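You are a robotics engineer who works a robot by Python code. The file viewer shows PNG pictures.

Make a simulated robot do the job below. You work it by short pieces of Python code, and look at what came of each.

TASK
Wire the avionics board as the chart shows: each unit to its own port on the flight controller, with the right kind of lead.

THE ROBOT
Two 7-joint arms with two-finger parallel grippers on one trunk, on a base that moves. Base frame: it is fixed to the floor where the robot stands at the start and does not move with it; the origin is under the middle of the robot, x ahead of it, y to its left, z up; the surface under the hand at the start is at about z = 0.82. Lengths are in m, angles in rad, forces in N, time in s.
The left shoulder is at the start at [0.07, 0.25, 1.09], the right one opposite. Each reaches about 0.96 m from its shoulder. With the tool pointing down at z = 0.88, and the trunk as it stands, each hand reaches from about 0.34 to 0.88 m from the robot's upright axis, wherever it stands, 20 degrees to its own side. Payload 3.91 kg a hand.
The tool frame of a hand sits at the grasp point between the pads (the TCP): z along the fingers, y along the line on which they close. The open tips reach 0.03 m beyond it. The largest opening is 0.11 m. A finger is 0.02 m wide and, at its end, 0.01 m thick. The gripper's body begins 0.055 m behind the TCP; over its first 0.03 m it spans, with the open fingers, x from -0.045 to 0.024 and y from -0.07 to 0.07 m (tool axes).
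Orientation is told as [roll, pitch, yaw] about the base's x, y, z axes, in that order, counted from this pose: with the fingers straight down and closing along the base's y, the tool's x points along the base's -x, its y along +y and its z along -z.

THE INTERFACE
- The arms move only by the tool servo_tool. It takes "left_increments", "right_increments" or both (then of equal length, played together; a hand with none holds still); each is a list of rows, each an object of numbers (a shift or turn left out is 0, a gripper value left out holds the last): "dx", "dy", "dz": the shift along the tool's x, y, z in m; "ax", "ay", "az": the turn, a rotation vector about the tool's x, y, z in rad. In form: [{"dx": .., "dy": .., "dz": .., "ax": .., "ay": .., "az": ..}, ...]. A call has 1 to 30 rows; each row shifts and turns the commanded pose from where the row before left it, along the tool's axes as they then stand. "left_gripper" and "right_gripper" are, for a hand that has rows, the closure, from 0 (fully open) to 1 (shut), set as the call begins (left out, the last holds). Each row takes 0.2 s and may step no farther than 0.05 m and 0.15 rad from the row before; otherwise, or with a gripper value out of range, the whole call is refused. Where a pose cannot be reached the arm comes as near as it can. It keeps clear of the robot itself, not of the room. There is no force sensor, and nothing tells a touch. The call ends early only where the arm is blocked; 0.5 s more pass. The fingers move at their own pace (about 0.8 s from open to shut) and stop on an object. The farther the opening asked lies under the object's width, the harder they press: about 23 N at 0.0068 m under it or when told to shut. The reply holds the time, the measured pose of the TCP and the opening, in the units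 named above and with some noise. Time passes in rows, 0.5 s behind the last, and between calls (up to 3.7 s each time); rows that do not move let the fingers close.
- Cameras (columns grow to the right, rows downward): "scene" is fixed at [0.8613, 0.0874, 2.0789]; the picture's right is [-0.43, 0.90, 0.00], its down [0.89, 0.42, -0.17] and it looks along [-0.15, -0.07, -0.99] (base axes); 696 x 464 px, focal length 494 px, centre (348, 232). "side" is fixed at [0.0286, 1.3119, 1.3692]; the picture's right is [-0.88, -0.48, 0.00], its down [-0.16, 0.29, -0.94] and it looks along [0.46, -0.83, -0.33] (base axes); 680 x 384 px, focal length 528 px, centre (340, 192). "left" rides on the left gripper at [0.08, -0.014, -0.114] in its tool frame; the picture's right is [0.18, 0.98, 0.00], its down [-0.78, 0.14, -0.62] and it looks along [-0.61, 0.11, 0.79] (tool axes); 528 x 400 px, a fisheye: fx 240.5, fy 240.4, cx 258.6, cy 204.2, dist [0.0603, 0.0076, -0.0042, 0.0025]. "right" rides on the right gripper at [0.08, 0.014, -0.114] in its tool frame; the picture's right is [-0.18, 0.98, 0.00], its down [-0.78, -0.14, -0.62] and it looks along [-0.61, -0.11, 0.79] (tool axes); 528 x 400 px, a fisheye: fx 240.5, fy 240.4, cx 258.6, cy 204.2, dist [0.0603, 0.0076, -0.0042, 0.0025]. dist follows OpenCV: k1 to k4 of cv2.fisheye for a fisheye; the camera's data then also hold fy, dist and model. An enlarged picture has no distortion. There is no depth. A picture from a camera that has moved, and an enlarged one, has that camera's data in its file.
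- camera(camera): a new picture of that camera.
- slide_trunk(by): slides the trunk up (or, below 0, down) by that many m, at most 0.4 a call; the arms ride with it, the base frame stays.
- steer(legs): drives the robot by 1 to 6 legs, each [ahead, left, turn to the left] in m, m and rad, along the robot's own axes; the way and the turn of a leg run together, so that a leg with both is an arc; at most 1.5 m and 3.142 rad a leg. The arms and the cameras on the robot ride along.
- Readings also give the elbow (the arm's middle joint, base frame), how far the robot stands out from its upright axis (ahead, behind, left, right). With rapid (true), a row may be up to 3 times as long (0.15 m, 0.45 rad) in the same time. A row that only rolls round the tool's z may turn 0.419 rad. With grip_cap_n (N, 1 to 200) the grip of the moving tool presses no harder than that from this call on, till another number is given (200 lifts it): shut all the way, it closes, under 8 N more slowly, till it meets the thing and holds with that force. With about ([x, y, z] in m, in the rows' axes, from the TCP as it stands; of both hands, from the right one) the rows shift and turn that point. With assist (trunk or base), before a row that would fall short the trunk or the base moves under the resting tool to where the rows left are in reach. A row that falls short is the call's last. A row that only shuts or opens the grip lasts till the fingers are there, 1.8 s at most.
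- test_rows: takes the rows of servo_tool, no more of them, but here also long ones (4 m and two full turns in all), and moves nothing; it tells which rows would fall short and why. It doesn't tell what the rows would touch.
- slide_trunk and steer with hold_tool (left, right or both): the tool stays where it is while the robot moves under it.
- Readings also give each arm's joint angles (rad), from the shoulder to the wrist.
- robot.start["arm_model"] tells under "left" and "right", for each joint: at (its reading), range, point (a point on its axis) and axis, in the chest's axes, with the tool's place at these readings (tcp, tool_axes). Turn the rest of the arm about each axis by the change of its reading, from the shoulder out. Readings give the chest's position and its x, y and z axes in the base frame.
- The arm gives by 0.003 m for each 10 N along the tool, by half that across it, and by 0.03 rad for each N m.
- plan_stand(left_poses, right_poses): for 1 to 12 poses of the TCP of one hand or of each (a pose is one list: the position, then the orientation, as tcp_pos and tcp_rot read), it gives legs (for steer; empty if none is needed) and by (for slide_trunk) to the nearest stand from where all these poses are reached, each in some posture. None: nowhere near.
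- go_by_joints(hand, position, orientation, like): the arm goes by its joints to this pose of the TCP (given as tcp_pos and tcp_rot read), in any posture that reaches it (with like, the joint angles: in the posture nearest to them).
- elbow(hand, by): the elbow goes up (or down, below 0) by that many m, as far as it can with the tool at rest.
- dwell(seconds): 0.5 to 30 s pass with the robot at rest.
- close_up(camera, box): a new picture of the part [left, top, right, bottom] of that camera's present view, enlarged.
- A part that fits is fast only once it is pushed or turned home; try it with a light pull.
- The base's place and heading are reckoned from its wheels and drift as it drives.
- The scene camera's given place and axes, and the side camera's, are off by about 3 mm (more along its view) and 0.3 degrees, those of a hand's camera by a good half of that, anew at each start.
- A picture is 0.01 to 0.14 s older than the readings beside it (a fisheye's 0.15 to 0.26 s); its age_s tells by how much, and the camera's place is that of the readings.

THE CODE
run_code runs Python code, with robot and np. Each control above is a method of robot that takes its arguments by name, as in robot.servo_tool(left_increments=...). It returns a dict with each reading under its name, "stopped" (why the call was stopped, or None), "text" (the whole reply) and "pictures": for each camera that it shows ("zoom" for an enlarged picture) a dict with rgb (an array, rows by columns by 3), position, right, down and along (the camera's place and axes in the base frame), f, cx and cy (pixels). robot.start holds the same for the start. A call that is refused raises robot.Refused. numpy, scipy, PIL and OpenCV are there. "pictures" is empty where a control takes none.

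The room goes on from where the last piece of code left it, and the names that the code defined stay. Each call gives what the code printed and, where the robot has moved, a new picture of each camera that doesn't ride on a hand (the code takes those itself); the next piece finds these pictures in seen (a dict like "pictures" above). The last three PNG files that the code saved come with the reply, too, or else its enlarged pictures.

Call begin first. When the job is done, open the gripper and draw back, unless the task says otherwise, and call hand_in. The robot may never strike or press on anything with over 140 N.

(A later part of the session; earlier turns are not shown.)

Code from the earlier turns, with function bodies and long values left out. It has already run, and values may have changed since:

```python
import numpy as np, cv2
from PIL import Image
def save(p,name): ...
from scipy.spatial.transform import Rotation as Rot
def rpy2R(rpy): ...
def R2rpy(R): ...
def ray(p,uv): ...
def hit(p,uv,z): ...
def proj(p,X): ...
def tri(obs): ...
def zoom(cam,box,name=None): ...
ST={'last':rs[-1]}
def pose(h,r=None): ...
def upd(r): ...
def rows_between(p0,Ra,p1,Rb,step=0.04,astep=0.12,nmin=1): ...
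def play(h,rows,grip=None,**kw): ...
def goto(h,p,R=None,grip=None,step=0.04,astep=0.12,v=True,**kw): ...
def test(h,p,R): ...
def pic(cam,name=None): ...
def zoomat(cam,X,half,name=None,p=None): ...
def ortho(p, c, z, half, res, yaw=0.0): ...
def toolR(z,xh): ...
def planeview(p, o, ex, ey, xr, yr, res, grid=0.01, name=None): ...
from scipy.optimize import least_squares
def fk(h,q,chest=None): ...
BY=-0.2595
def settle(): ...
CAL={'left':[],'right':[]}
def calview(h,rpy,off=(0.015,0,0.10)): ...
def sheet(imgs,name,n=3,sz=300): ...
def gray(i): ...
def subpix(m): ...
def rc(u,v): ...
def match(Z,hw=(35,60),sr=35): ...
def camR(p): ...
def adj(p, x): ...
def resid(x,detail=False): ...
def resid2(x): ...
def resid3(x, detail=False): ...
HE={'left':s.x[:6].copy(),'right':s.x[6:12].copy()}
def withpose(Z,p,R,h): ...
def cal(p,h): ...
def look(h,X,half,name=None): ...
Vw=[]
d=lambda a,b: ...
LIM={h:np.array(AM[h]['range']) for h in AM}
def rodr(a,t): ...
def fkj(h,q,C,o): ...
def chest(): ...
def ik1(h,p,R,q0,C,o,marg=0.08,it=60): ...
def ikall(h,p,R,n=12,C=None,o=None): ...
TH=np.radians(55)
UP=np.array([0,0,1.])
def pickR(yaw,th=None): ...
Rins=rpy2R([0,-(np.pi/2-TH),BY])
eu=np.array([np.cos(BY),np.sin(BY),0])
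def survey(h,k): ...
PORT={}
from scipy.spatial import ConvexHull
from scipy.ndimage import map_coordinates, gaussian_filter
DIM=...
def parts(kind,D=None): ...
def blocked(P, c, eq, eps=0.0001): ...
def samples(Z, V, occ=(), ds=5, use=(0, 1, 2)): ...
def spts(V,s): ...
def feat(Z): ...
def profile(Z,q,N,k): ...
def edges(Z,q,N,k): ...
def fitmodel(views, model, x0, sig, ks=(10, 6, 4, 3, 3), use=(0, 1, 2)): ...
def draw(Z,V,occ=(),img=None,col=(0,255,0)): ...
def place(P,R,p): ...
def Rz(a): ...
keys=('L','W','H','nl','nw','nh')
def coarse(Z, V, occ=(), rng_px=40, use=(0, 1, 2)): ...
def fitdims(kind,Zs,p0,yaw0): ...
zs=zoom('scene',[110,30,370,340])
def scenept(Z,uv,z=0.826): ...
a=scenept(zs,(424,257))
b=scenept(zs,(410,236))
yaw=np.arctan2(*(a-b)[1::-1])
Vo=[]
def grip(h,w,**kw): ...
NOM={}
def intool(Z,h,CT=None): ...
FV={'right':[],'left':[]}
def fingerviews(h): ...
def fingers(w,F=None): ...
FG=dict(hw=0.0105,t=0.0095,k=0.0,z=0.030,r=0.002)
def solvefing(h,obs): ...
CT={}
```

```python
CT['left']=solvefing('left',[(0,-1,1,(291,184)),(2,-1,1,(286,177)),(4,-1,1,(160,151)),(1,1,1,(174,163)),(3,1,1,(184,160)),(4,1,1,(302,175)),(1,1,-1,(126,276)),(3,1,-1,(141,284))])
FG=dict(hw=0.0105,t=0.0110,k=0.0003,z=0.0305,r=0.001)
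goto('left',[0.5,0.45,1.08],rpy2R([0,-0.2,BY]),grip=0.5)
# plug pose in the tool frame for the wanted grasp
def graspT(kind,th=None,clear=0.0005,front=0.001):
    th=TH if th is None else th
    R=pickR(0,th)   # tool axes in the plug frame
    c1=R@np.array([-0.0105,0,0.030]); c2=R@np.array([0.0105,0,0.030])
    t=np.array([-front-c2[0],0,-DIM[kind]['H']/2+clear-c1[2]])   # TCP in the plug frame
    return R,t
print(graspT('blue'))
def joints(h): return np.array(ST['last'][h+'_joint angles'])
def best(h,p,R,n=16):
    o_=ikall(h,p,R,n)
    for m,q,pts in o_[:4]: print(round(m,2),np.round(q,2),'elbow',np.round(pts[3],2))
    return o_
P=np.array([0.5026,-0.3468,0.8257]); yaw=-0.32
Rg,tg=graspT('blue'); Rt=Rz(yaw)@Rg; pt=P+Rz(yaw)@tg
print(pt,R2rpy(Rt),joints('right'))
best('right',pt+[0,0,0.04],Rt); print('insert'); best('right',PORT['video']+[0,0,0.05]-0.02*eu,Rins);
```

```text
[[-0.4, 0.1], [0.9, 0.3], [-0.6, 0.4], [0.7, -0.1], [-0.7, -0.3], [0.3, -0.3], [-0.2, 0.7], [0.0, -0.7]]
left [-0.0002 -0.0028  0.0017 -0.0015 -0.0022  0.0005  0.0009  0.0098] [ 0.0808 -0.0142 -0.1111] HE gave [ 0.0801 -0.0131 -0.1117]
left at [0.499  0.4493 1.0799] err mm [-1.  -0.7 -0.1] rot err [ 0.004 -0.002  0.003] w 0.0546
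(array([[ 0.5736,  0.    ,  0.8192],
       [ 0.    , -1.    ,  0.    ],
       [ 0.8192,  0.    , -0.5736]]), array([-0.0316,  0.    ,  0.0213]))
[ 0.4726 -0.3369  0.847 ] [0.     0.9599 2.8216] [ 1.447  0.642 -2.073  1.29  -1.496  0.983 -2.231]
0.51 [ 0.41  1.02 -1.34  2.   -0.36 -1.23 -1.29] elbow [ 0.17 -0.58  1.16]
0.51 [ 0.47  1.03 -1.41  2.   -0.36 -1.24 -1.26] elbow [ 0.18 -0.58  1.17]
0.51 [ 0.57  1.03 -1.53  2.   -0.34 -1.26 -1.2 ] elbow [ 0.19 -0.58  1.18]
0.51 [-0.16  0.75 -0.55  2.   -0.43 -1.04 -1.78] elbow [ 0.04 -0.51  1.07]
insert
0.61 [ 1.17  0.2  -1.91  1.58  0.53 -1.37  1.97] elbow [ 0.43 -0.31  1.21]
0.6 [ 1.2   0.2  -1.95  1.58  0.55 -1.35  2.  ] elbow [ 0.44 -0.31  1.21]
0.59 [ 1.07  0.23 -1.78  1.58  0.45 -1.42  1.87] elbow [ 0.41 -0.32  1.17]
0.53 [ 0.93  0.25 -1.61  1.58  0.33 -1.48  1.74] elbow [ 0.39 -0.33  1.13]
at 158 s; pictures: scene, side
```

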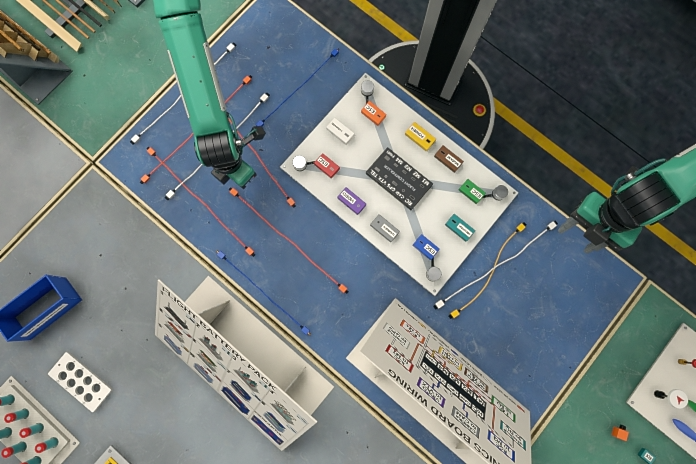

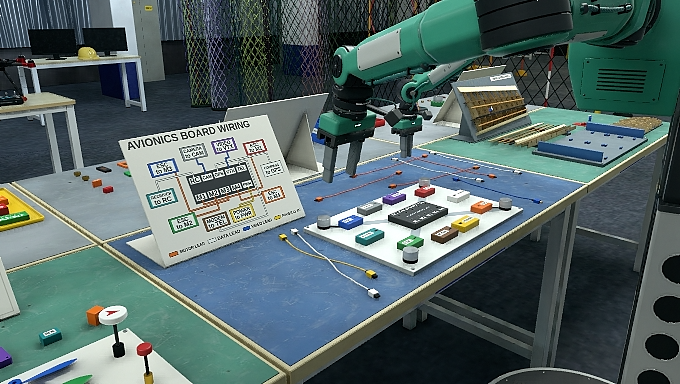

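```python
def gj(h,p,R,like=None):
    kw=dict(hand=h,position=[float(v) for v in p],orientation=[float(v) for v in R2rpy(R)])
    if like is not None: kw['like']=[float(v) for v in like]
    r=upd(robot.go_by_joints(**kw)); p1,R1=pose(h)
    print(h,'joints',np.round(joints(h),2),'err mm',np.round((p1-p)*1000,1),'elbow',r[h+'_elbow']); return r
goto('right',[0.6,-0.33,1.05],grip=1-0.035/0.11)
gj('right',pt+[0,0,0.16],Rt,[0.8,1.1,-1.7,2.1,-0.3,-1.1,-1.1])
goto('right',pt+[0,0,0.035],Rt); settle()
print(joints('right'),ST['last']['right_elbow'])
Z=look('right',P,40,'a.png'); pic('right','b.png');
```

```text
right at [ 0.5999 -0.3318  1.0504] err mm [-0.1 -1.8  0.4] rot err [-0.001 -0.007  0.003] w 0.0352
right joints [ 0.87  1.18 -1.66  2.29 -0.13 -1.38 -1.28] err mm [ 0.6 -0.3  0.7] elbow [0.202, -0.6131, 1.2525]
right at [ 0.4719 -0.3368  0.8813] err mm [-0.7  0.1 -0.7] rot err [-0.006 -0.005  0.006] w 0.0352
[ 0.7    1.025 -1.707  1.997 -0.34  -1.285 -1.124] [0.2118, -0.5834, 1.1912]
at 164 s; pictures: scene, side, a.png, b.png
```

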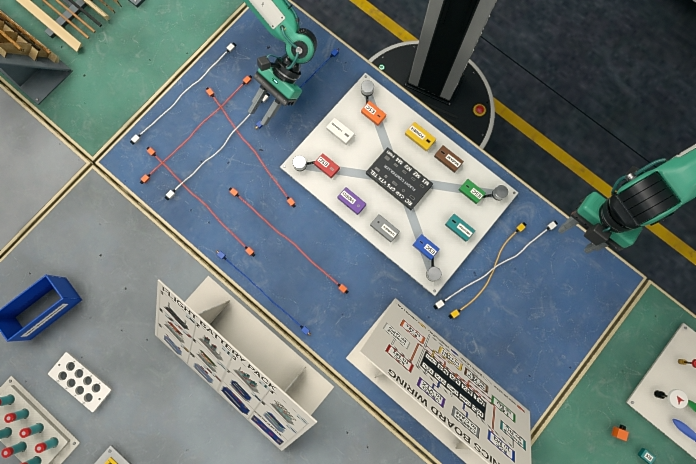

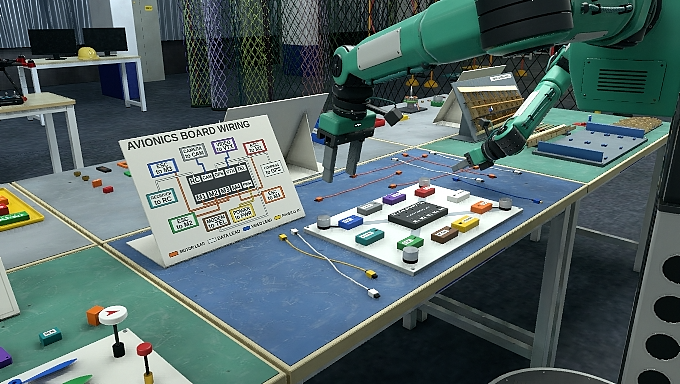

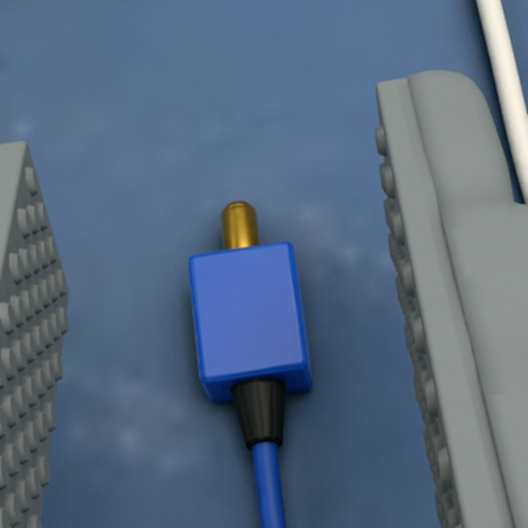

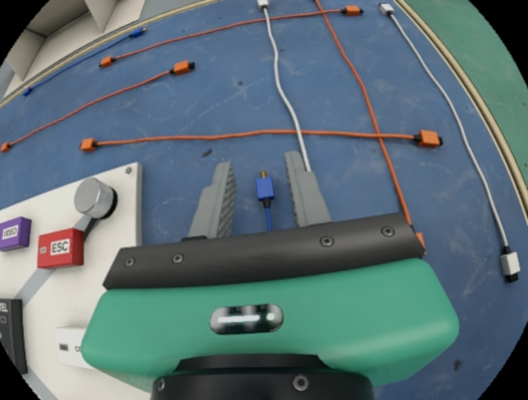

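```python
def tcam(Z,h,r=None):
    p,R=pose(h,r); t,Q=CT[h]; q=dict(Z); q['position']=p+R@t; q['right'],q['down'],q['along']=(R@Q).T; return q
def look(h,X,half=40,name=None):
    L=tcam(pic(h),h); return tcam(zoomat(h,X,half,name,L),h)
def occ_fingers(h,r=None):
    p,R=pose(h,r); w=(r or ST['last'])[h+'_width']
    return [ConvexHull(v).equations for v in place(fingers(w),R,p)]
def fitflat(h,kind,P,yaw,zs=0.002,half=40,rng_px=45,name='a.png',tilt=0.002,Z=None):
    c=np.array(P)-0.007*np.array([np.cos(yaw),np.sin(yaw),0])
    Z=Z or look(h,c,half); occ=occ_fingers(h); PT=parts(kind); bestc=None
    for dy in ((0,-0.08,0.08,-0.16,0.16) if rng_px>30 else (0,)):
        Pd=c+0.007*np.array([np.cos(yaw+dy),np.sin(yaw+dy),0])
        sh,sc=coarse(Z,place(PT,Rz(yaw+dy),Pd),occ,rng_px)
        if bestc is None or sc>bestc[0]: bestc=(sc,hit(Z,proj(Z,Pd)+sh,P[2]),yaw+dy)
    _,P1,y1=bestc; o,d=ray(Z,proj(Z,P1))
    def RR(x): return Rz(y1+x[3])@Rot.from_rotvec([x[4],x[5],0]).as_matrix()
    def model(x,i): return place(PT,RR(x),P1+[x[0],x[1],0]+d*x[2]/d[2])
    x,inf=fitmodel([(Z,occ)],model,np.zeros(6),[.002,.002,zs,.1,tilt,tilt],ks=(7,5,4,3))
    Pn=P1+[x[0],x[1],0]+d*x[2]/d[2]
    if name: Image.fromarray(draw(Z,model(x,0),occ)).save(name)
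    inf['tilt']=np.round(x[4:],3).tolist()
    return Pn,y1+x[3],inf
def grasp_pose(kind,P,yaw,**kw):
    Rg,tg=graspT(kind,**kw); return P+Rz(yaw)@tg,Rz(yaw)@Rg
for i in range(2):
    P,yaw,inf=fitflat('right','blue',P,yaw); print(P,yaw,inf)
pt,Rt=grasp_pose('blue',P,yaw)
goto('right',pt+[0,0,0.012],Rt,grip=1-0.026/0.11); settle()
P,yaw,inf=fitflat('right','blue',P,yaw,name='b.png'); print(P,yaw,inf)
pt,Rt=grasp_pose('blue',P,yaw); print(pt-pose('right')[0])
```

```text
[ 0.5041 -0.3468  0.8237] -0.3236175220371022 {'n': 130, 'inl': 0.79, 'med': 0.31, 'tilt': [0.0, 0.0]}
[ 0.5045 -0.3468  0.823 ] -0.32542452159052143 {'n': 127, 'inl': 0.8, 'med': 0.43, 'tilt': [0.0, 0.0]}
right at [ 0.4754 -0.3372  0.8563] err mm [ 0.9 -0.5  0. ] rot err [0.001 0.003 0.001] w 0.0262
[ 0.5038 -0.3471  0.8239] -0.3209203671915568 {'n': 150, 'inl': 0.78, 'med': 0.42, 'tilt': [-0.0, 0.0]}
[-0.0016 -0.0002 -0.0113]
at 166 s; pictures: scene, side, a.png, b.png
```

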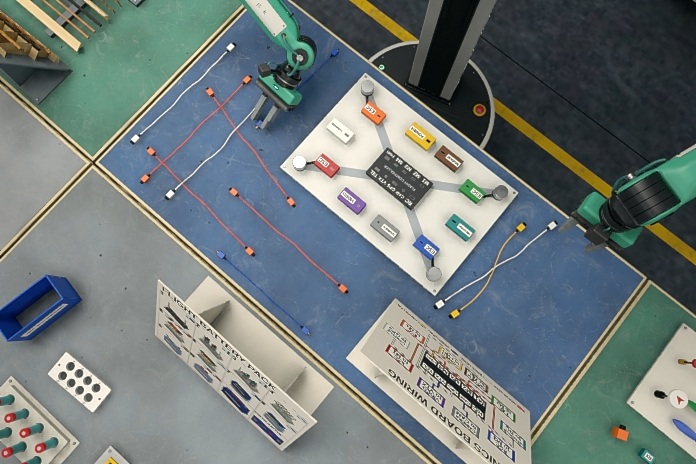

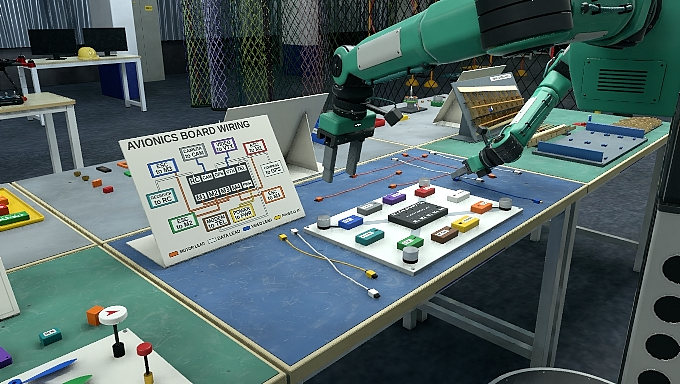

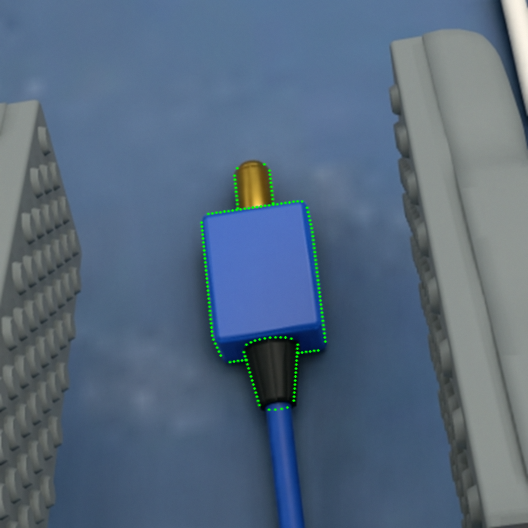

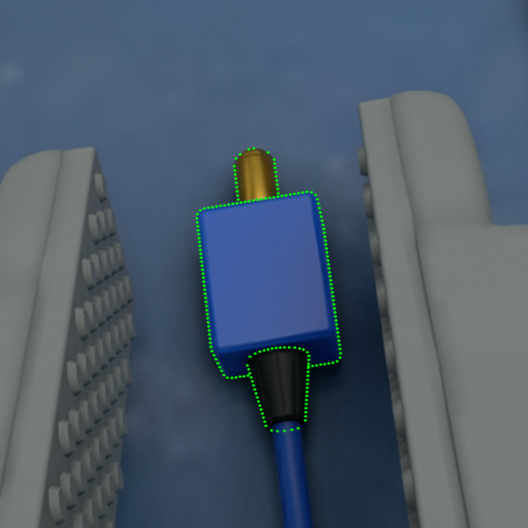

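```python
for k in DIM: DIM[k].update(L=0.01788,W=0.01385,nl=0.0079)
def shift(h,d,rv=(0,0,0),n=1,grip=None,pad=0,**kw):
    p,R=pose(h); d=np.array(d,float)
    rows=rows_between(p,R,p+d,Rot.from_rotvec(rv).as_matrix()@R,nmin=n)+[{}]*pad
    return play(h,rows,grip,**kw)
P,yaw,inf=fitflat('right','blue',P,yaw,name=None); print(P,yaw,inf)
pt,Rt=grasp_pose('blue',P,yaw)
goto('right',pt+[0,0,0.004],Rt); settle()
for i in range(7):
    Z=look('right',P,40)
    Pn,yn,inf=fitflat('right','blue',P,yaw,name=None,rng_px=25,Z=Z); p,R=pose('right')
    uv=proj(pic('right') if False else tcam(dict(f=1440,cx=0,cy=0),'right'),Pn)
    print(i,'tcp',p,'rot',ST['last']['right_tcp_rot'],'plug-tcp',np.round((Pn-p)*1000,2),'px',np.round(uv,1),'given cam',np.array(pic('right')['position']))
    if i<6: shift('right',[0,0,-0.001],pad=2)
save(Z,'a.png')
```

```text
[ 0.503  -0.347   0.8254] -0.3202913949915527 {'n': 149, 'inl': 0.83, 'med': 0.48, 'tilt': [-0.001, 0.0]}
right at [ 0.4726 -0.3362  0.8509] err mm [-0.5  0.9  0.2] rot err [ 0.001  0.003 -0.003] w 0.0262
0 tcp [ 0.4725 -0.3365  0.8508] rot [0.0, 0.957, 2.817] plug-tcp [ 30.17  -9.84 -25.42] px [   7.6 -236.5] given cam [ 0.4252 -0.3341  0.9803]
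1 tcp [ 0.4729 -0.3369  0.849 ] rot [0.0, 0.957, 2.817] plug-tcp [ 30.21  -9.64 -24.79] px [   5.3 -238.4] given cam [ 0.4244 -0.3353  0.9789]
2 tcp [ 0.4712 -0.3382  0.8482] rot [0.0, 0.957, 2.817] plug-tcp [ 30.48  -9.54 -23.94] px [   2.6 -242.9] given cam [ 0.4245 -0.3355  0.9766]
3 tcp [ 0.472  -0.3374  0.8469] rot [0.0, 0.957, 2.817] plug-tcp [ 29.62  -9.87 -22.47] px [   6.3 -243.8] given cam [ 0.4256 -0.3357  0.9774]
4 tcp [ 0.4734 -0.3365  0.8458] rot [0.0, 0.958, 2.818] plug-tcp [ 29.5   -9.75 -20.9 ] px [   4.3 -248.1] given cam [ 0.4252 -0.3338  0.976 ]
5 tcp [ 0.4733 -0.3364  0.8457] rot [0.0, 0.958, 2.818] plug-tcp [ 29.62  -9.81 -20.81] px [   4.2 -249.5] given cam [ 0.425  -0.3337  0.9759]
6 tcp [ 0.4731 -0.3364  0.8456] rot [0.001, 0.964, 2.817] plug-tcp [ 29.77  -9.92 -20.76] px [   4.2 -249.4] given cam [ 0.4252 -0.3344  0.9755]
at 171 s; pictures: scene, side, a.png
```

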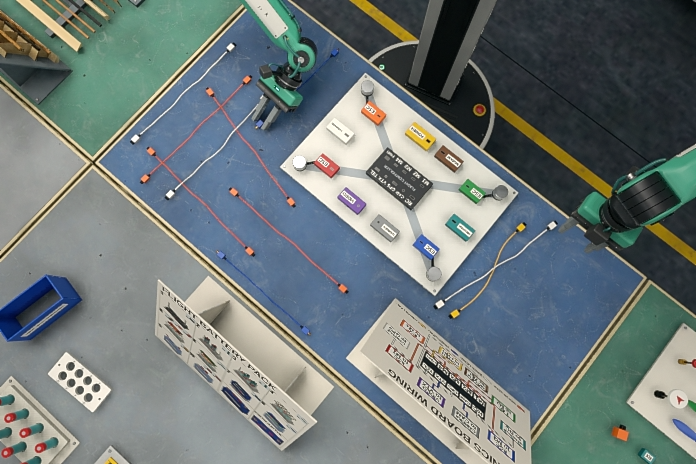

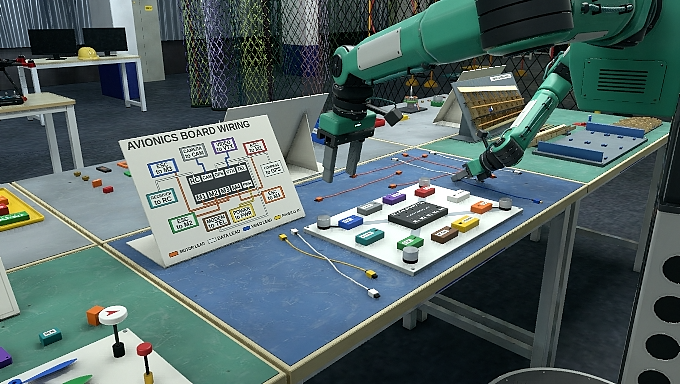

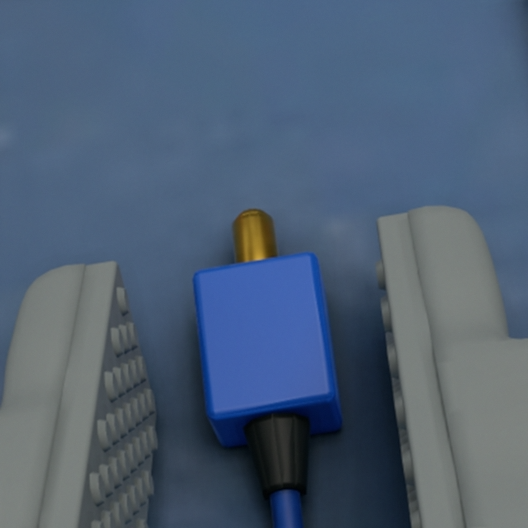

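```python
n=np.array([np.cos(yaw),np.sin(yaw),0])
shift('right',np.array([0,0,0.0021])-0.0005*n,pad=2)
Pn,yn,inf=fitflat('right','blue',P,yaw,name=None,rng_px=25); p,R=pose('right'); print(Rz(-yn)@(Pn-p)*1000,inf)
r=grip('right',0.0); print(r['right_width']); settle()
Pn,yn,inf=fitflat('right','blue',P,yaw,name='a.png',rng_px=25,tilt=0.05); p,R=pose('right'); print(Rz(-yn)@(Pn-p)*1000,yn,inf)
shift('right',[0,0,0.04],n=4); settle(); print(ST['last']['right_width'])
HELD={}
def fithand(h,kind,T0=None,name='b.png',rng_px=25,Z=None,sig=(.002,.0007,.002,.02,.04,.02)):
    # plug pose in the tool frame
    if T0 is None:
        Rg,tg=graspT(kind); T0=(Rg.T,-Rg.T@tg)
    Rp,tp=T0; PT=parts(kind); w=ST['last'][h+'_width']
    if Z is None:
        L=intool(pic(h),h,CT); Z=zoomat(h,tp-0.005*Rp[:,0],40,None,L)
    Z=intool(Z,h,CT); occ=[ConvexHull(v).equations for v in fingers(w)]
    sh,sc=coarse(Z,place(PT,Rp,tp),occ,rng_px); o,d=ray(Z,proj(Z,tp)+sh); t1=o+d*((tp-o)@Rp[:,2])/(d@Rp[:,2])
    def T(x): return Rp@Rot.from_rotvec(x[3:]).as_matrix(), t1+Rp[:,0]*x[0]+Rp[:,1]*x[1]+d*x[2]
    x,inf=fitmodel([(Z,occ)],lambda x,i:place(PT,*T(x)),np.zeros(6),sig,ks=(6,4,3,3))
    if name: Image.fromarray(draw(Z,place(PT,*T(x)),occ)).save(name)
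    Rn,tn=T(x); Rg,tg=graspT(kind)
    inf['tcp_in_plug']=np.round(-Rn.T@tn*1000,2).tolist(); inf['rot']=np.round(Rot.from_matrix(Rg@Rn).as_rotvec(),3).tolist()
    return (Rn,tn),inf
for i in range(3):
    T,inf=fithand('right','blue'); print(inf)
```

```text
[ 31.2513  -0.0501 -20.6794] {'n': 158, 'inl': 0.82, 'med': 0.37, 'tilt': [-0.0, 0.0]}
0.0129
[ 31.3866  -0.0415 -21.3336] -0.3195022145665187 {'n': 96, 'inl': 0.67, 'med': 0.4, 'tilt': [0.007, 0.009]}
0.0129
{'n': 93, 'inl': 0.88, 'med': 0.33, 'tcp_in_plug': [-31.85, -0.09, 21.82], 'rot': [-0.002, 0.004, 0.004]}
{'n': 94, 'inl': 0.89, 'med': 0.33, 'tcp_in_plug': [-31.83, -0.09, 21.82], 'rot': [-0.001, 0.003, 0.004]}
{'n': 93, 'inl': 0.88, 'med': 0.35, 'tcp_in_plug': [-31.86, -0.09, 21.81], 'rot': [-0.001, 0.004, 0.004]}
at 175 s; pictures: scene, side, a.png, b.png
```

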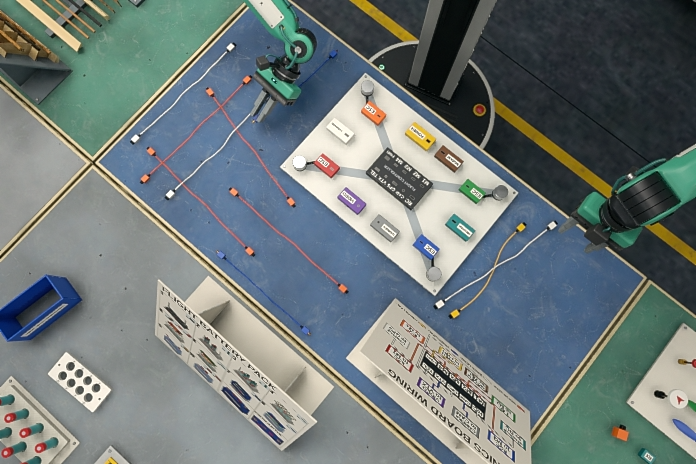

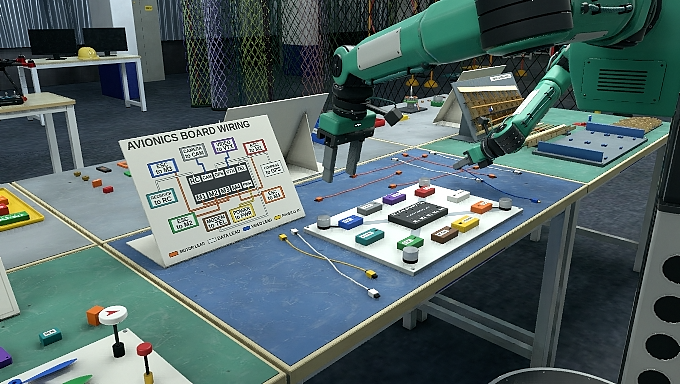

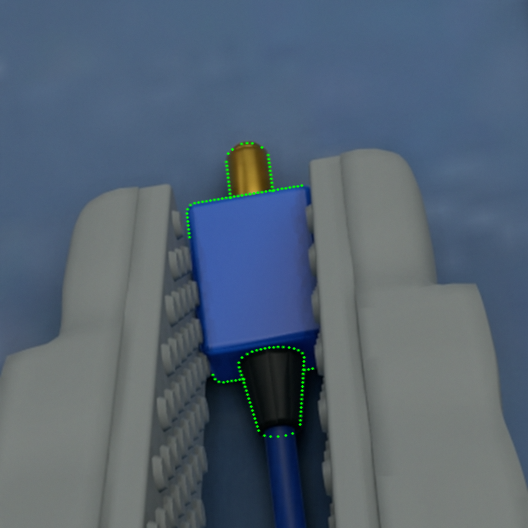

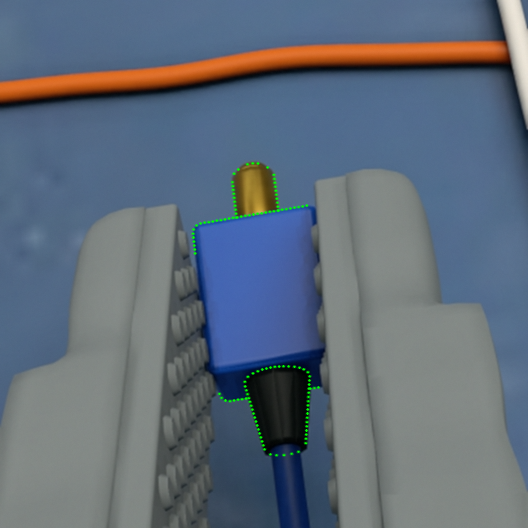

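```python
shift('right',[-0.03,0,0.16],n=10); settle()
p,R=pose('right'); print(p)
zoomat('side',p-[0.05,0,0.08],70,'a.png')
T,inf=fithand('right','blue',T); print(inf)
```

```text
[ 0.4418 -0.3379  1.0461]
{'n': 94, 'inl': 0.84, 'med': 0.42, 'tcp_in_plug': [-31.95, -0.1, 21.9], 'rot': [-0.002, 0.005, 0.004]}
at 178 s; pictures: scene, side, a.png, b.png
```

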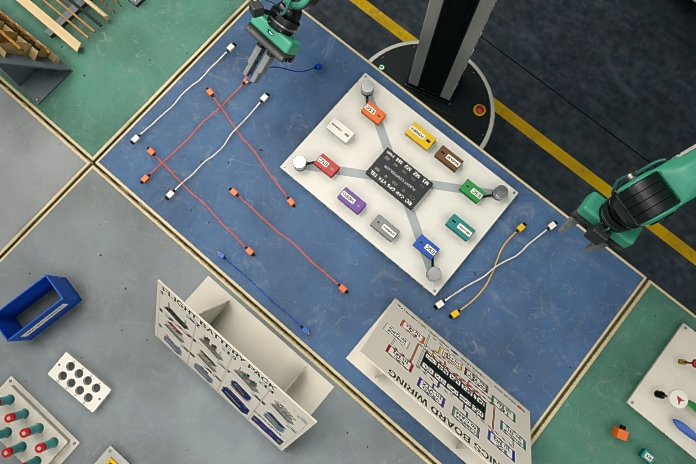

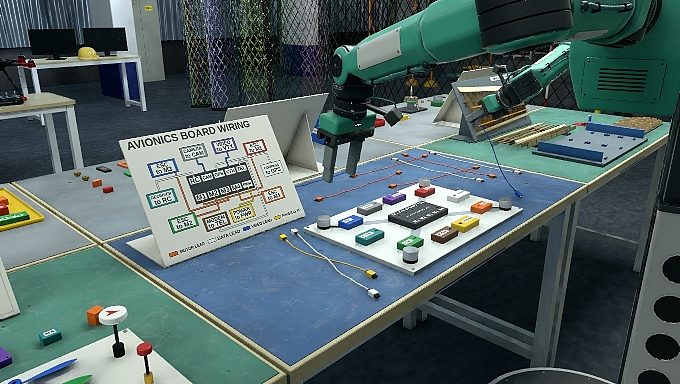

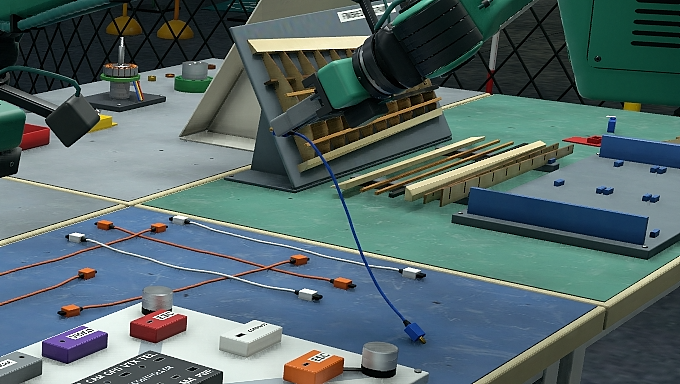

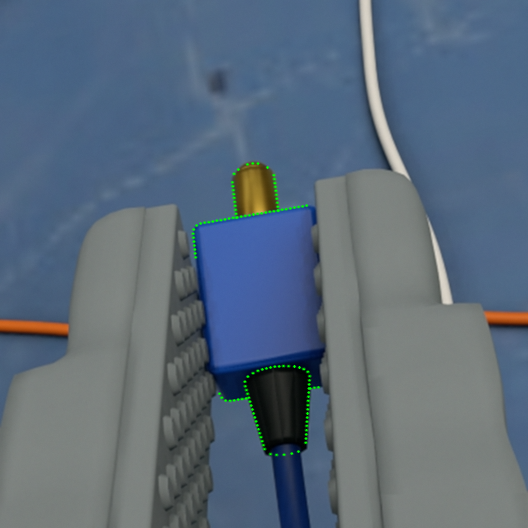

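```python
def ptl(R):
    # tool orientation as Rz(yaw)*Ry(pitch)*Rx(roll)
    return R2rpy(R)
def path_rpy(p0,a0,p1,a1,step=0.025,astep=0.10):
    n=max(1,int(np.ceil(np.linalg.norm(np.array(p1)-p0)/step)),int(np.ceil(np.linalg.norm(np.array(a1)-a0)/astep)))
    return [(np.array(p0)+(np.array(p1)-p0)*t,rpy2R(np.array(a0)+(np.array(a1)-a0)*t)) for t in np.arange(1,n+1)/n]
def mkpath(h,wps,step=0.025,astep=0.10):
    # wps: list of (pos,rpy); yaw is taken as given (unwrapped) relative to the present yaw
    p,R=pose(h); a=R2rpy(R); out=[]
    for p1,a1 in wps:
        out+=path_rpy(p,a,p1,a1,step,astep); p,a=np.array(p1,float),np.array(a1,float)
    return out
def simpath(h,path,q=None):
    C,o=chest(); q=joints(h) if q is None else q; mm=9; ez=9; qs=[]
    for i,(p,R) in enumerate(path):
        q1,pts=ik1(h,p,R,q,C,o,marg=0.03,it=40)
        if q1 is None or np.abs(q1-q).max()>0.9: return 'fails at %d/%d'%(i,len(path)),np.round(q,2)
        q=q1; mm=min(mm,np.minimum(q-LIM[h][:,0],LIM[h][:,1]-q).min()); ez=min(ez,pts[3][2])
    return 'margin %.2f elbow z %.2f'%(mm,ez),np.round(q,2)
def path_rows(h,path):
    p,R=pose(h); rows=[]
    for p1,R1 in path: rows+=rows_between(p,R,p1,R1,0.045,0.14); p,R=p1,R1
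    return rows
def runpath(h,path,grip=None):
    r=play(h,path_rows(h,path),grip); p1,R1=pose(h); p,R=path[-1]
    print(h,'at',p1,'err mm',np.round((p1-p)*1000,1),'rot err',np.round(Rot.from_matrix(R1@R.T).as_rotvec(),3),'q',np.round(joints(h),2),'w',r[h+'_width']); return r
def testpath(h,path):
    k=max(1,int(np.ceil(len(path)/28))); sub=path[k-1::k]
    if sub[-1] is not path[-1]: sub=sub+[path[-1]]
    p,R=pose(h); rows=[]
    for p1,R1 in sub: rows+=rows_between(p,R,p1,R1,1,3); p,R=p1,R1
    return robot.test_rows(**{h+'_increments':rows})['text']
PI=-(np.pi/2-TH)
p,R=pose('right'); a=R2rpy(R)
for yend in (BY,BY+2*np.pi):
    path=mkpath('right',[((0.50,-0.33,1.17),(0,0.6,a[2])),((0.58,-0.22,1.17),(0,-0.2,yend)),((0.68,-0.08,1.12),(0,PI,yend))])
    print(yend,len(path),simpath('right',path),testpath('right',path))
```

```text
-0.2595 46 ('margin 0.03 elbow z 1.23', array([ 1.17,  0.39, -1.28,  1.66,  0.61, -1.62,  1.38])) every row is in reach
6.023685307179586 48 ('fails at 17/48', array([ 1.3 ,  1.19, -1.31,  2.1 ,  1.43, -1.3 , -2.95])) right hand would fall short: row 10, 11, 12, 13, 14, 15, 16, 17, 18, 19, 20, 21, 22, 23, 24 (row 10: joint 7 at its end (1 is at the shoulder); short by 0.01 m and 0.227 rad; another posture of the arm reaches the last pose; with assist the robot looks for a place from which the rows are in reach)
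at 178 s; pictures: scene, side
```

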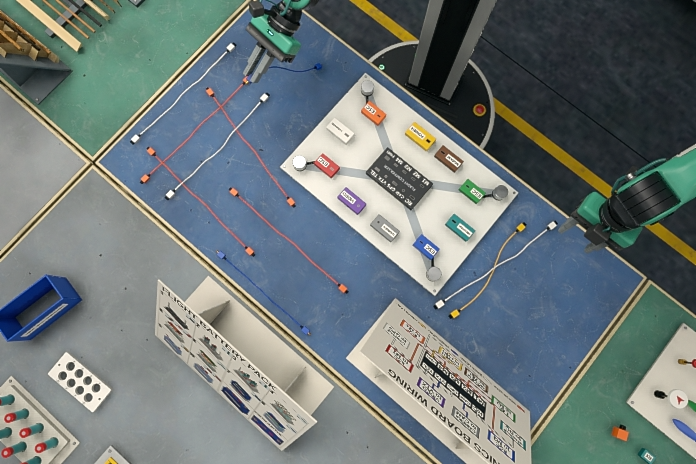

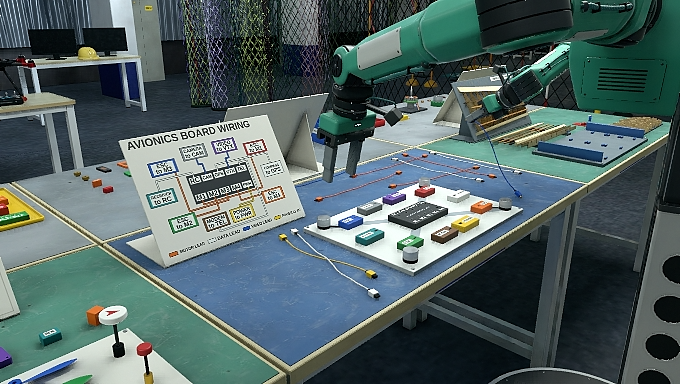

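```python
path=mkpath('right',[((0.55,-0.33,1.15),(0,0.6,a[2])),((0.62,-0.22,1.15),(0,-0.2,BY)),((0.68,-0.08,1.12),(0,PI,BY))])
print(simpath('right',path),testpath('right',path))
runpath('right',path); upd(robot.dwell(seconds=2))
p,R=pose('right')
zoomat('side',p-[0.0,0,0.08],70,'a.png')
T,inf=fithand('right','blue',T); print(inf)
zoomat('scene',p,70,'c.png');
```

```text
('margin 0.03 elbow z 1.20', array([ 1.08,  0.36, -1.16,  1.66,  0.52, -1.67,  1.3 ])) every row is in reach
right at [ 0.6819 -0.081   1.1212] err mm [ 1.9 -1.   1.2] rot err [-0.001 -0.002 -0.004] q [ 1.32  0.42 -1.46  1.68  0.73 -1.55  1.5 ] w 0.0129
{'n': 95, 'inl': 0.78, 'med': 0.36, 'tcp_in_plug': [-31.43, -0.38, 22.17], 'rot': [-0.015, -0.011, 0.002]}
at 191 s; pictures: scene, side, a.png, b.png, c.png
```

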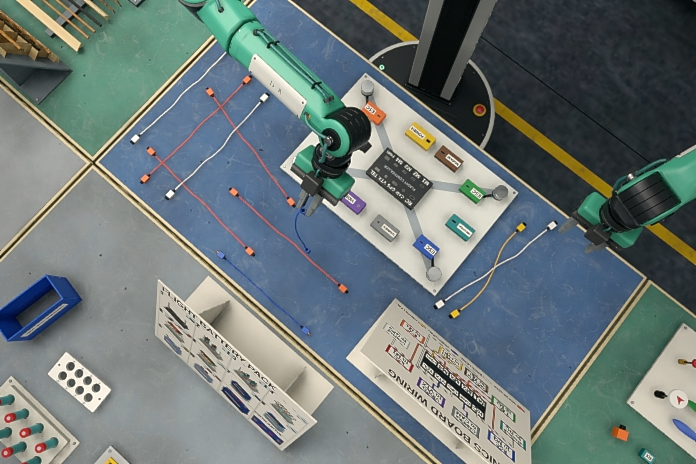

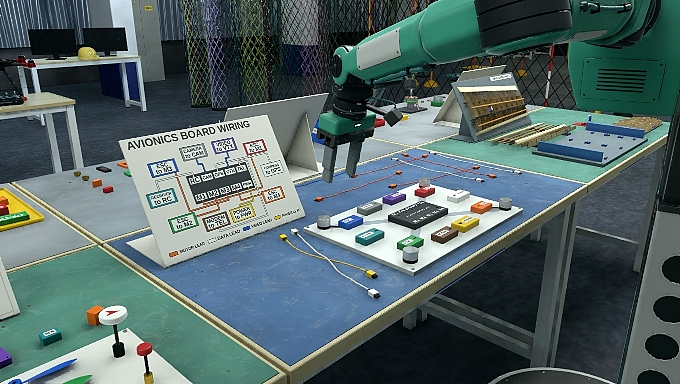

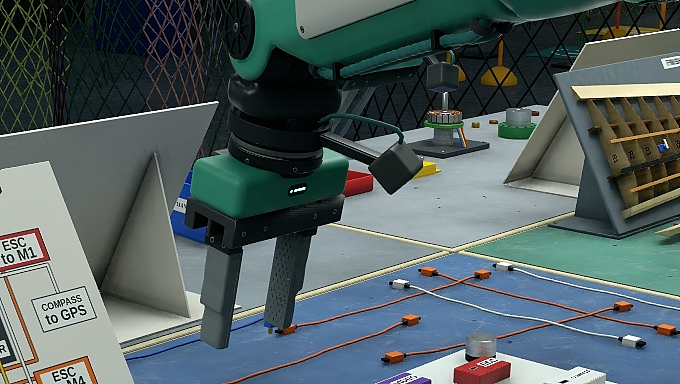

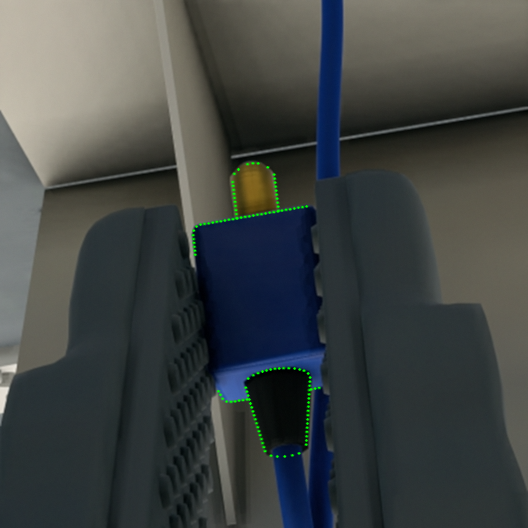

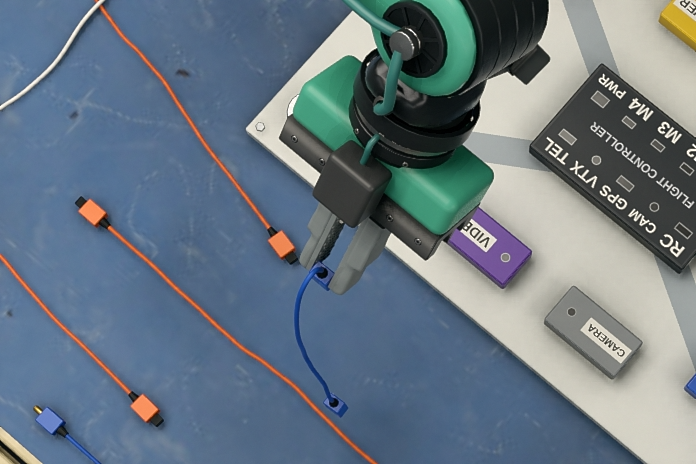

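```python
goto('left',[0.42,0.45,1.25],rpy2R([0,-0.4,BY])); settle()
p,R=pose('right')
zs=zoomat('side',p-[-0.03,0,0.06],65,'a.png')
```

```text
left at [0.4201 0.45   1.2485] err mm [ 0.1  0.  -1.5] rot err [-0.004  0.001  0.001] w 0.0546
at 195 s; pictures: scene, side, a.png
```

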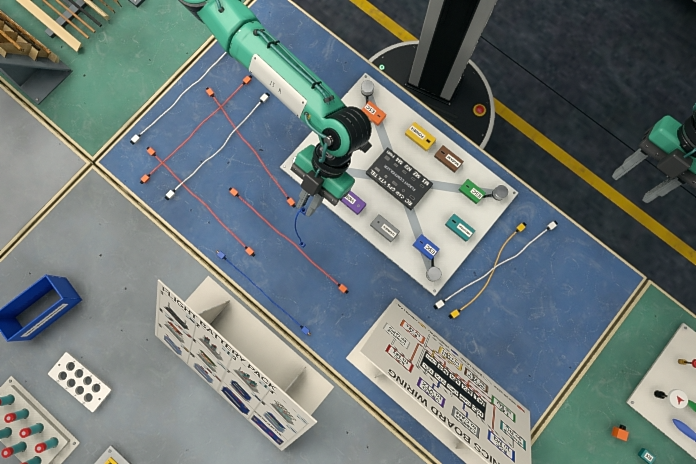

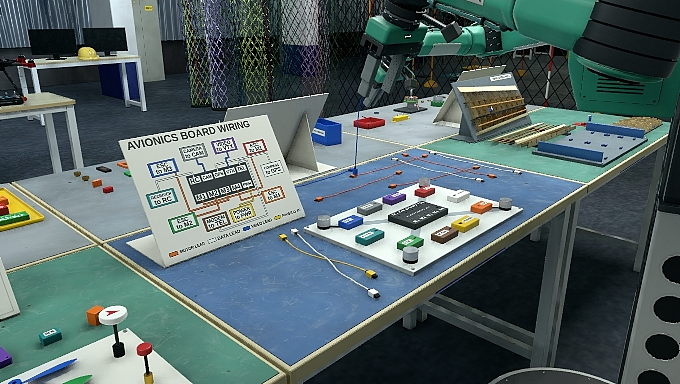

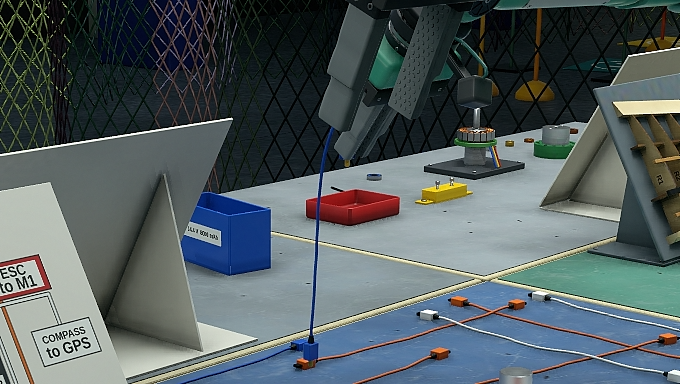

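```python
zc=zoomat('scene',p+[0.03,0,-0.05],45,'b.png')
HELD['right']=dict(kind='blue',T=fithand('right','blue',name=None)[0])
Rg,tg=graspT('blue'); 
def plugw(h):
    p,R=pose(h); Rp,tp=HELD[h]['T']; return p+R@tp,R@Rp
print(plugw('right'))
F,e=tri([(zs,(311,351)),(seen['scene'],(301,245))]); print(F,e,F-plugw('right')[0])
```

```text
(array([ 0.7016, -0.0859,  1.0901]), array([[-0.0085, -0.2502, -0.9682],
       [-0.004 , -0.9682,  0.2502],
       [-1.    ,  0.006 ,  0.0073]]))
[ 0.7501 -0.0928  0.8849] [array([-2.4,  0.4]), array([-0.1, -1.1])] [ 0.0484 -0.0069 -0.2051]
at 195 s; pictures: b.png
```

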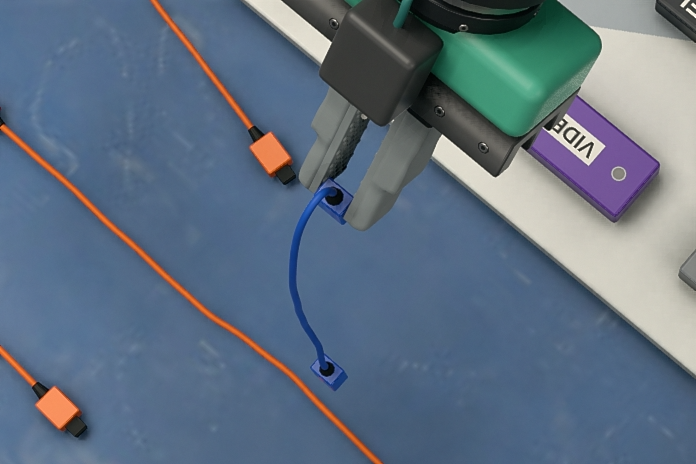

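```python
def RinsPlug(flip=False):
    b=-eu if not flip else eu; x=-UP; return np.stack([x,np.cross(b,x),b],1)
def tool_for(h,Pp,Rpl):
    Rp,tp=HELD[h]['T']; R=Rpl@Rp.T; return np.array(Pp)-R@tp,R
def plugpath(h,pts,Rpl,step=0.015):
    p,R=pose(h); out=[]
    for X in pts:
        p1,R1=tool_for(h,X,Rpl); n=max(1,int(np.ceil(np.linalg.norm(p1-p)/step)))
        rv=Rot.from_matrix(R1@R.T).as_rotvec(); n=max(n,int(np.ceil(np.linalg.norm(rv)/0.1)))
        out+=[(p+(p1-p)*t,Rot.from_rotvec(rv*t).as_matrix()@R) for t in np.arange(1,n+1)/n]; p,R=p1,R1
    return out
Lz=np.array([0.785,0.095]); H0=np.r_[Lz-[0.045,-0.007],1.09]
path=plugpath('right',[H0],RinsPlug()); print(testpath('right',path)); runpath('right',path); upd(robot.dwell(seconds=3))
pv=PORT['video']
pts=[np.r_[H0[:2],1.048]]+[np.r_[H0[:2]+(pv[:2]-H0[:2])*s,z] for s,z in ((0.2,1.03),(0.45,1.0),(0.7,0.96),(0.9,0.92),(1,0.885))]
path=plugpath('right',pts,RinsPlug(),0.01); print(testpath('right',path)); runpath('right',path); settle()
zoomat('scene',pv+[0.09,0.04,0],55,'a.png'); zoomat('side',pv+[0.05,0.04,0.03],45,'b.png')
Z=look('right',pv+[0,0,0.015],55,'c.png')
```

```text
every row is in reach
right at [0.7179 0.1095 1.1207] err mm [-1.8  2.1 -0.4] rot err [-0.001 -0.     0.005] q [ 1.35 -0.06 -1.47  1.16  0.7  -1.52  1.49] w 0.0129
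every row is in reach
right at [ 0.5724 -0.0024  0.9159] err mm [ 2.2 -0.7 -0.2] rot err [-0.003 -0.002 -0.004] q [ 1.04  0.25 -1.7   1.62  0.41 -1.48  1.84] w 0.0129
at 209 s; pictures: scene, side, a.png, b.png, c.png
```

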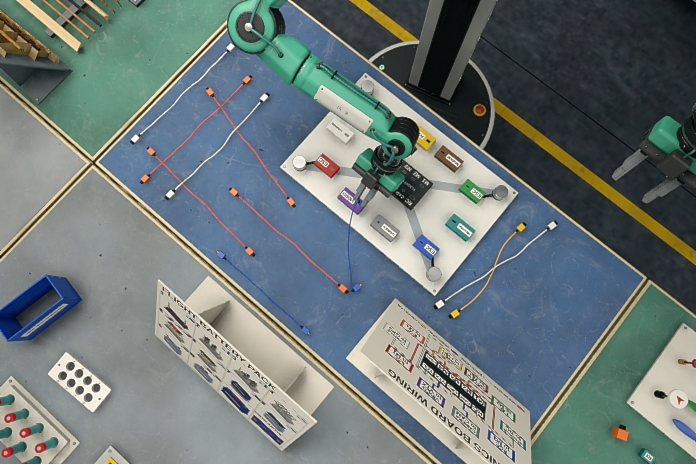

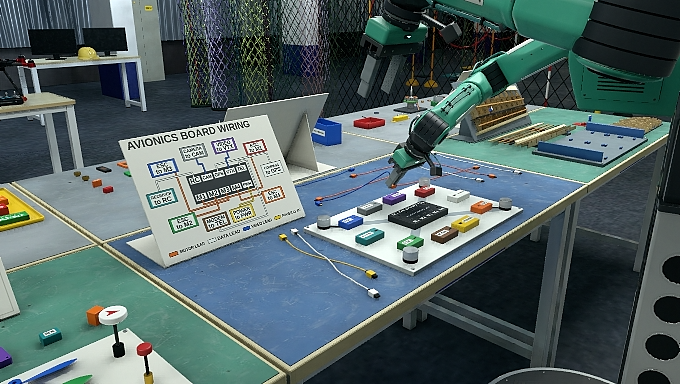

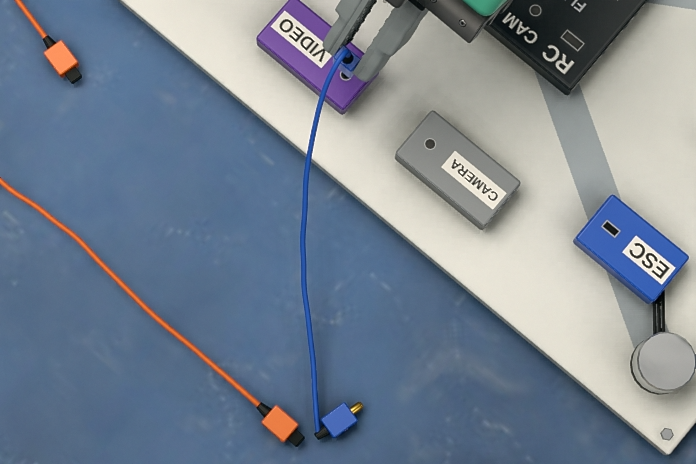

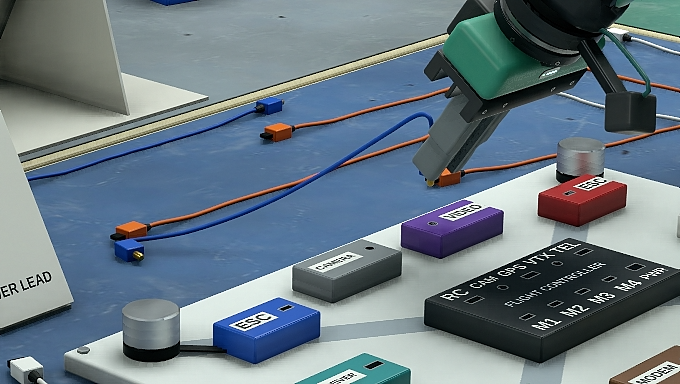

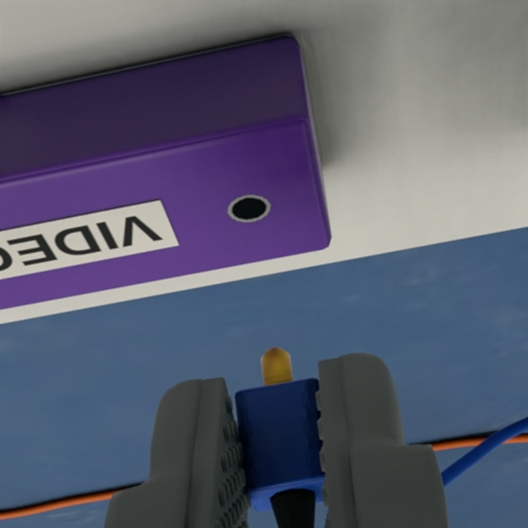

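```python
T,inf=fithand('right','blue',name=None); print(inf); HELD['right']['T']=T
X=hit(Z,(249,208),pv[2]); print('port by own camera',X,X-pv)
Pp,Rpl=plugw('right'); print(Pp)
shift('right',X+[0,0,0.008+0.005]-Pp,n=3,pad=2)
Z=look('right',X+[0,0,0.008],40,'a.png')
zs=zoomat('side',X+[0,0,0.01],30,'b.png'); zc=zoomat('scene',X+[0.005,0,0.01],35,'c.png'); print(zs['f'],zc['f'])
```

```text
{'n': 94, 'inl': 0.95, 'med': 0.54, 'tcp_in_plug': [-31.44, -0.14, 22.53], 'rot': [-0.006, -0.017, 0.006]}
port by own camera [ 0.5903 -0.0086  0.8501] [-0.0002 -0.0015  0.    ]
[ 0.5938 -0.0084  0.8844]
3376.1 3277.2
at 210 s; pictures: scene, side, a.png, b.png, c.png
```

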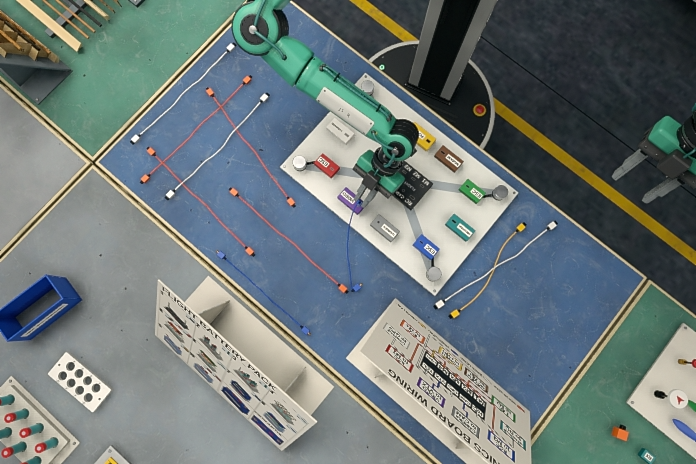

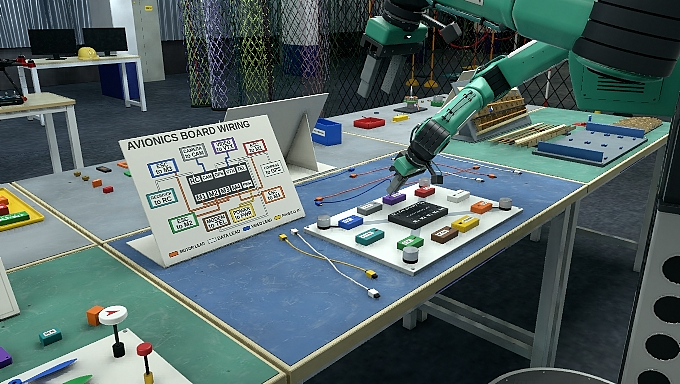

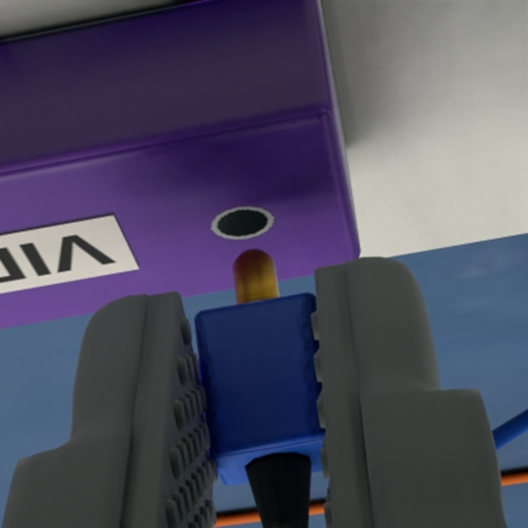

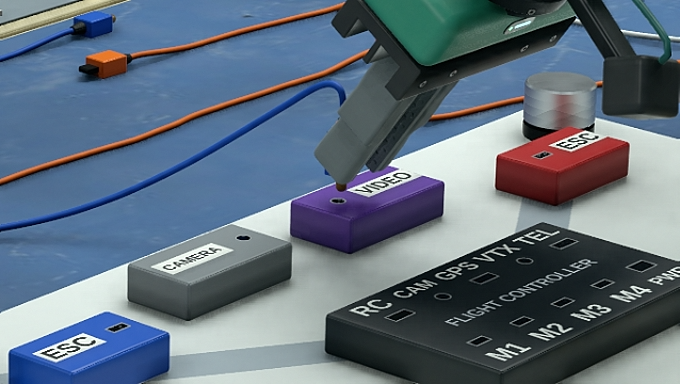

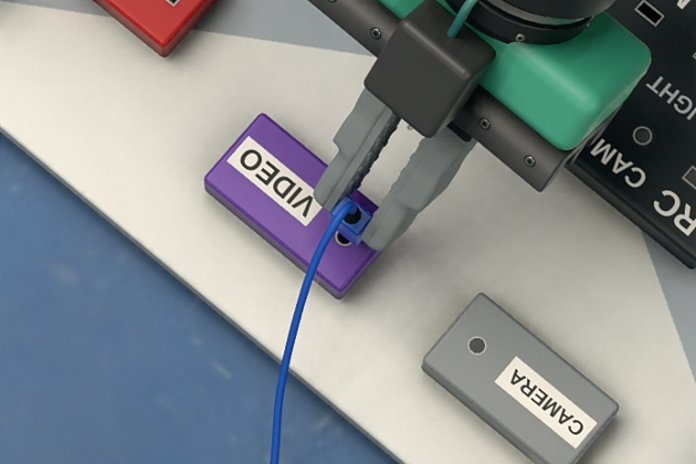

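```python
def crop(Z,uv,half,k):
    # enlarged crop as a new pinhole picture
    x0,y0=int(round(uv[0]-half)),int(round(uv[1]-half)); n=int(2*half*k)
    M=np.array([[1/k,0,x0],[0,1/k,y0]],np.float32)
    q={a:b for a,b in Z.items() if a!='_f'}; q['rgb']=cv2.warpAffine(Z['rgb'],M,(n,n),flags=cv2.INTER_CUBIC|cv2.WARP_INVERSE_MAP)
    q['f']=Z['f']*k; q['cx']=(Z['cx']-x0)*k; q['cy']=(Z['cy']-y0)*k; return q
cs=crop(zs,(339,194),30,9); save(cs,'a.png')
co=crop(Z,(248,245),60,4.5); save(co,'b.png')
```

```text
at 210 s; pictures: a.png, b.png
```

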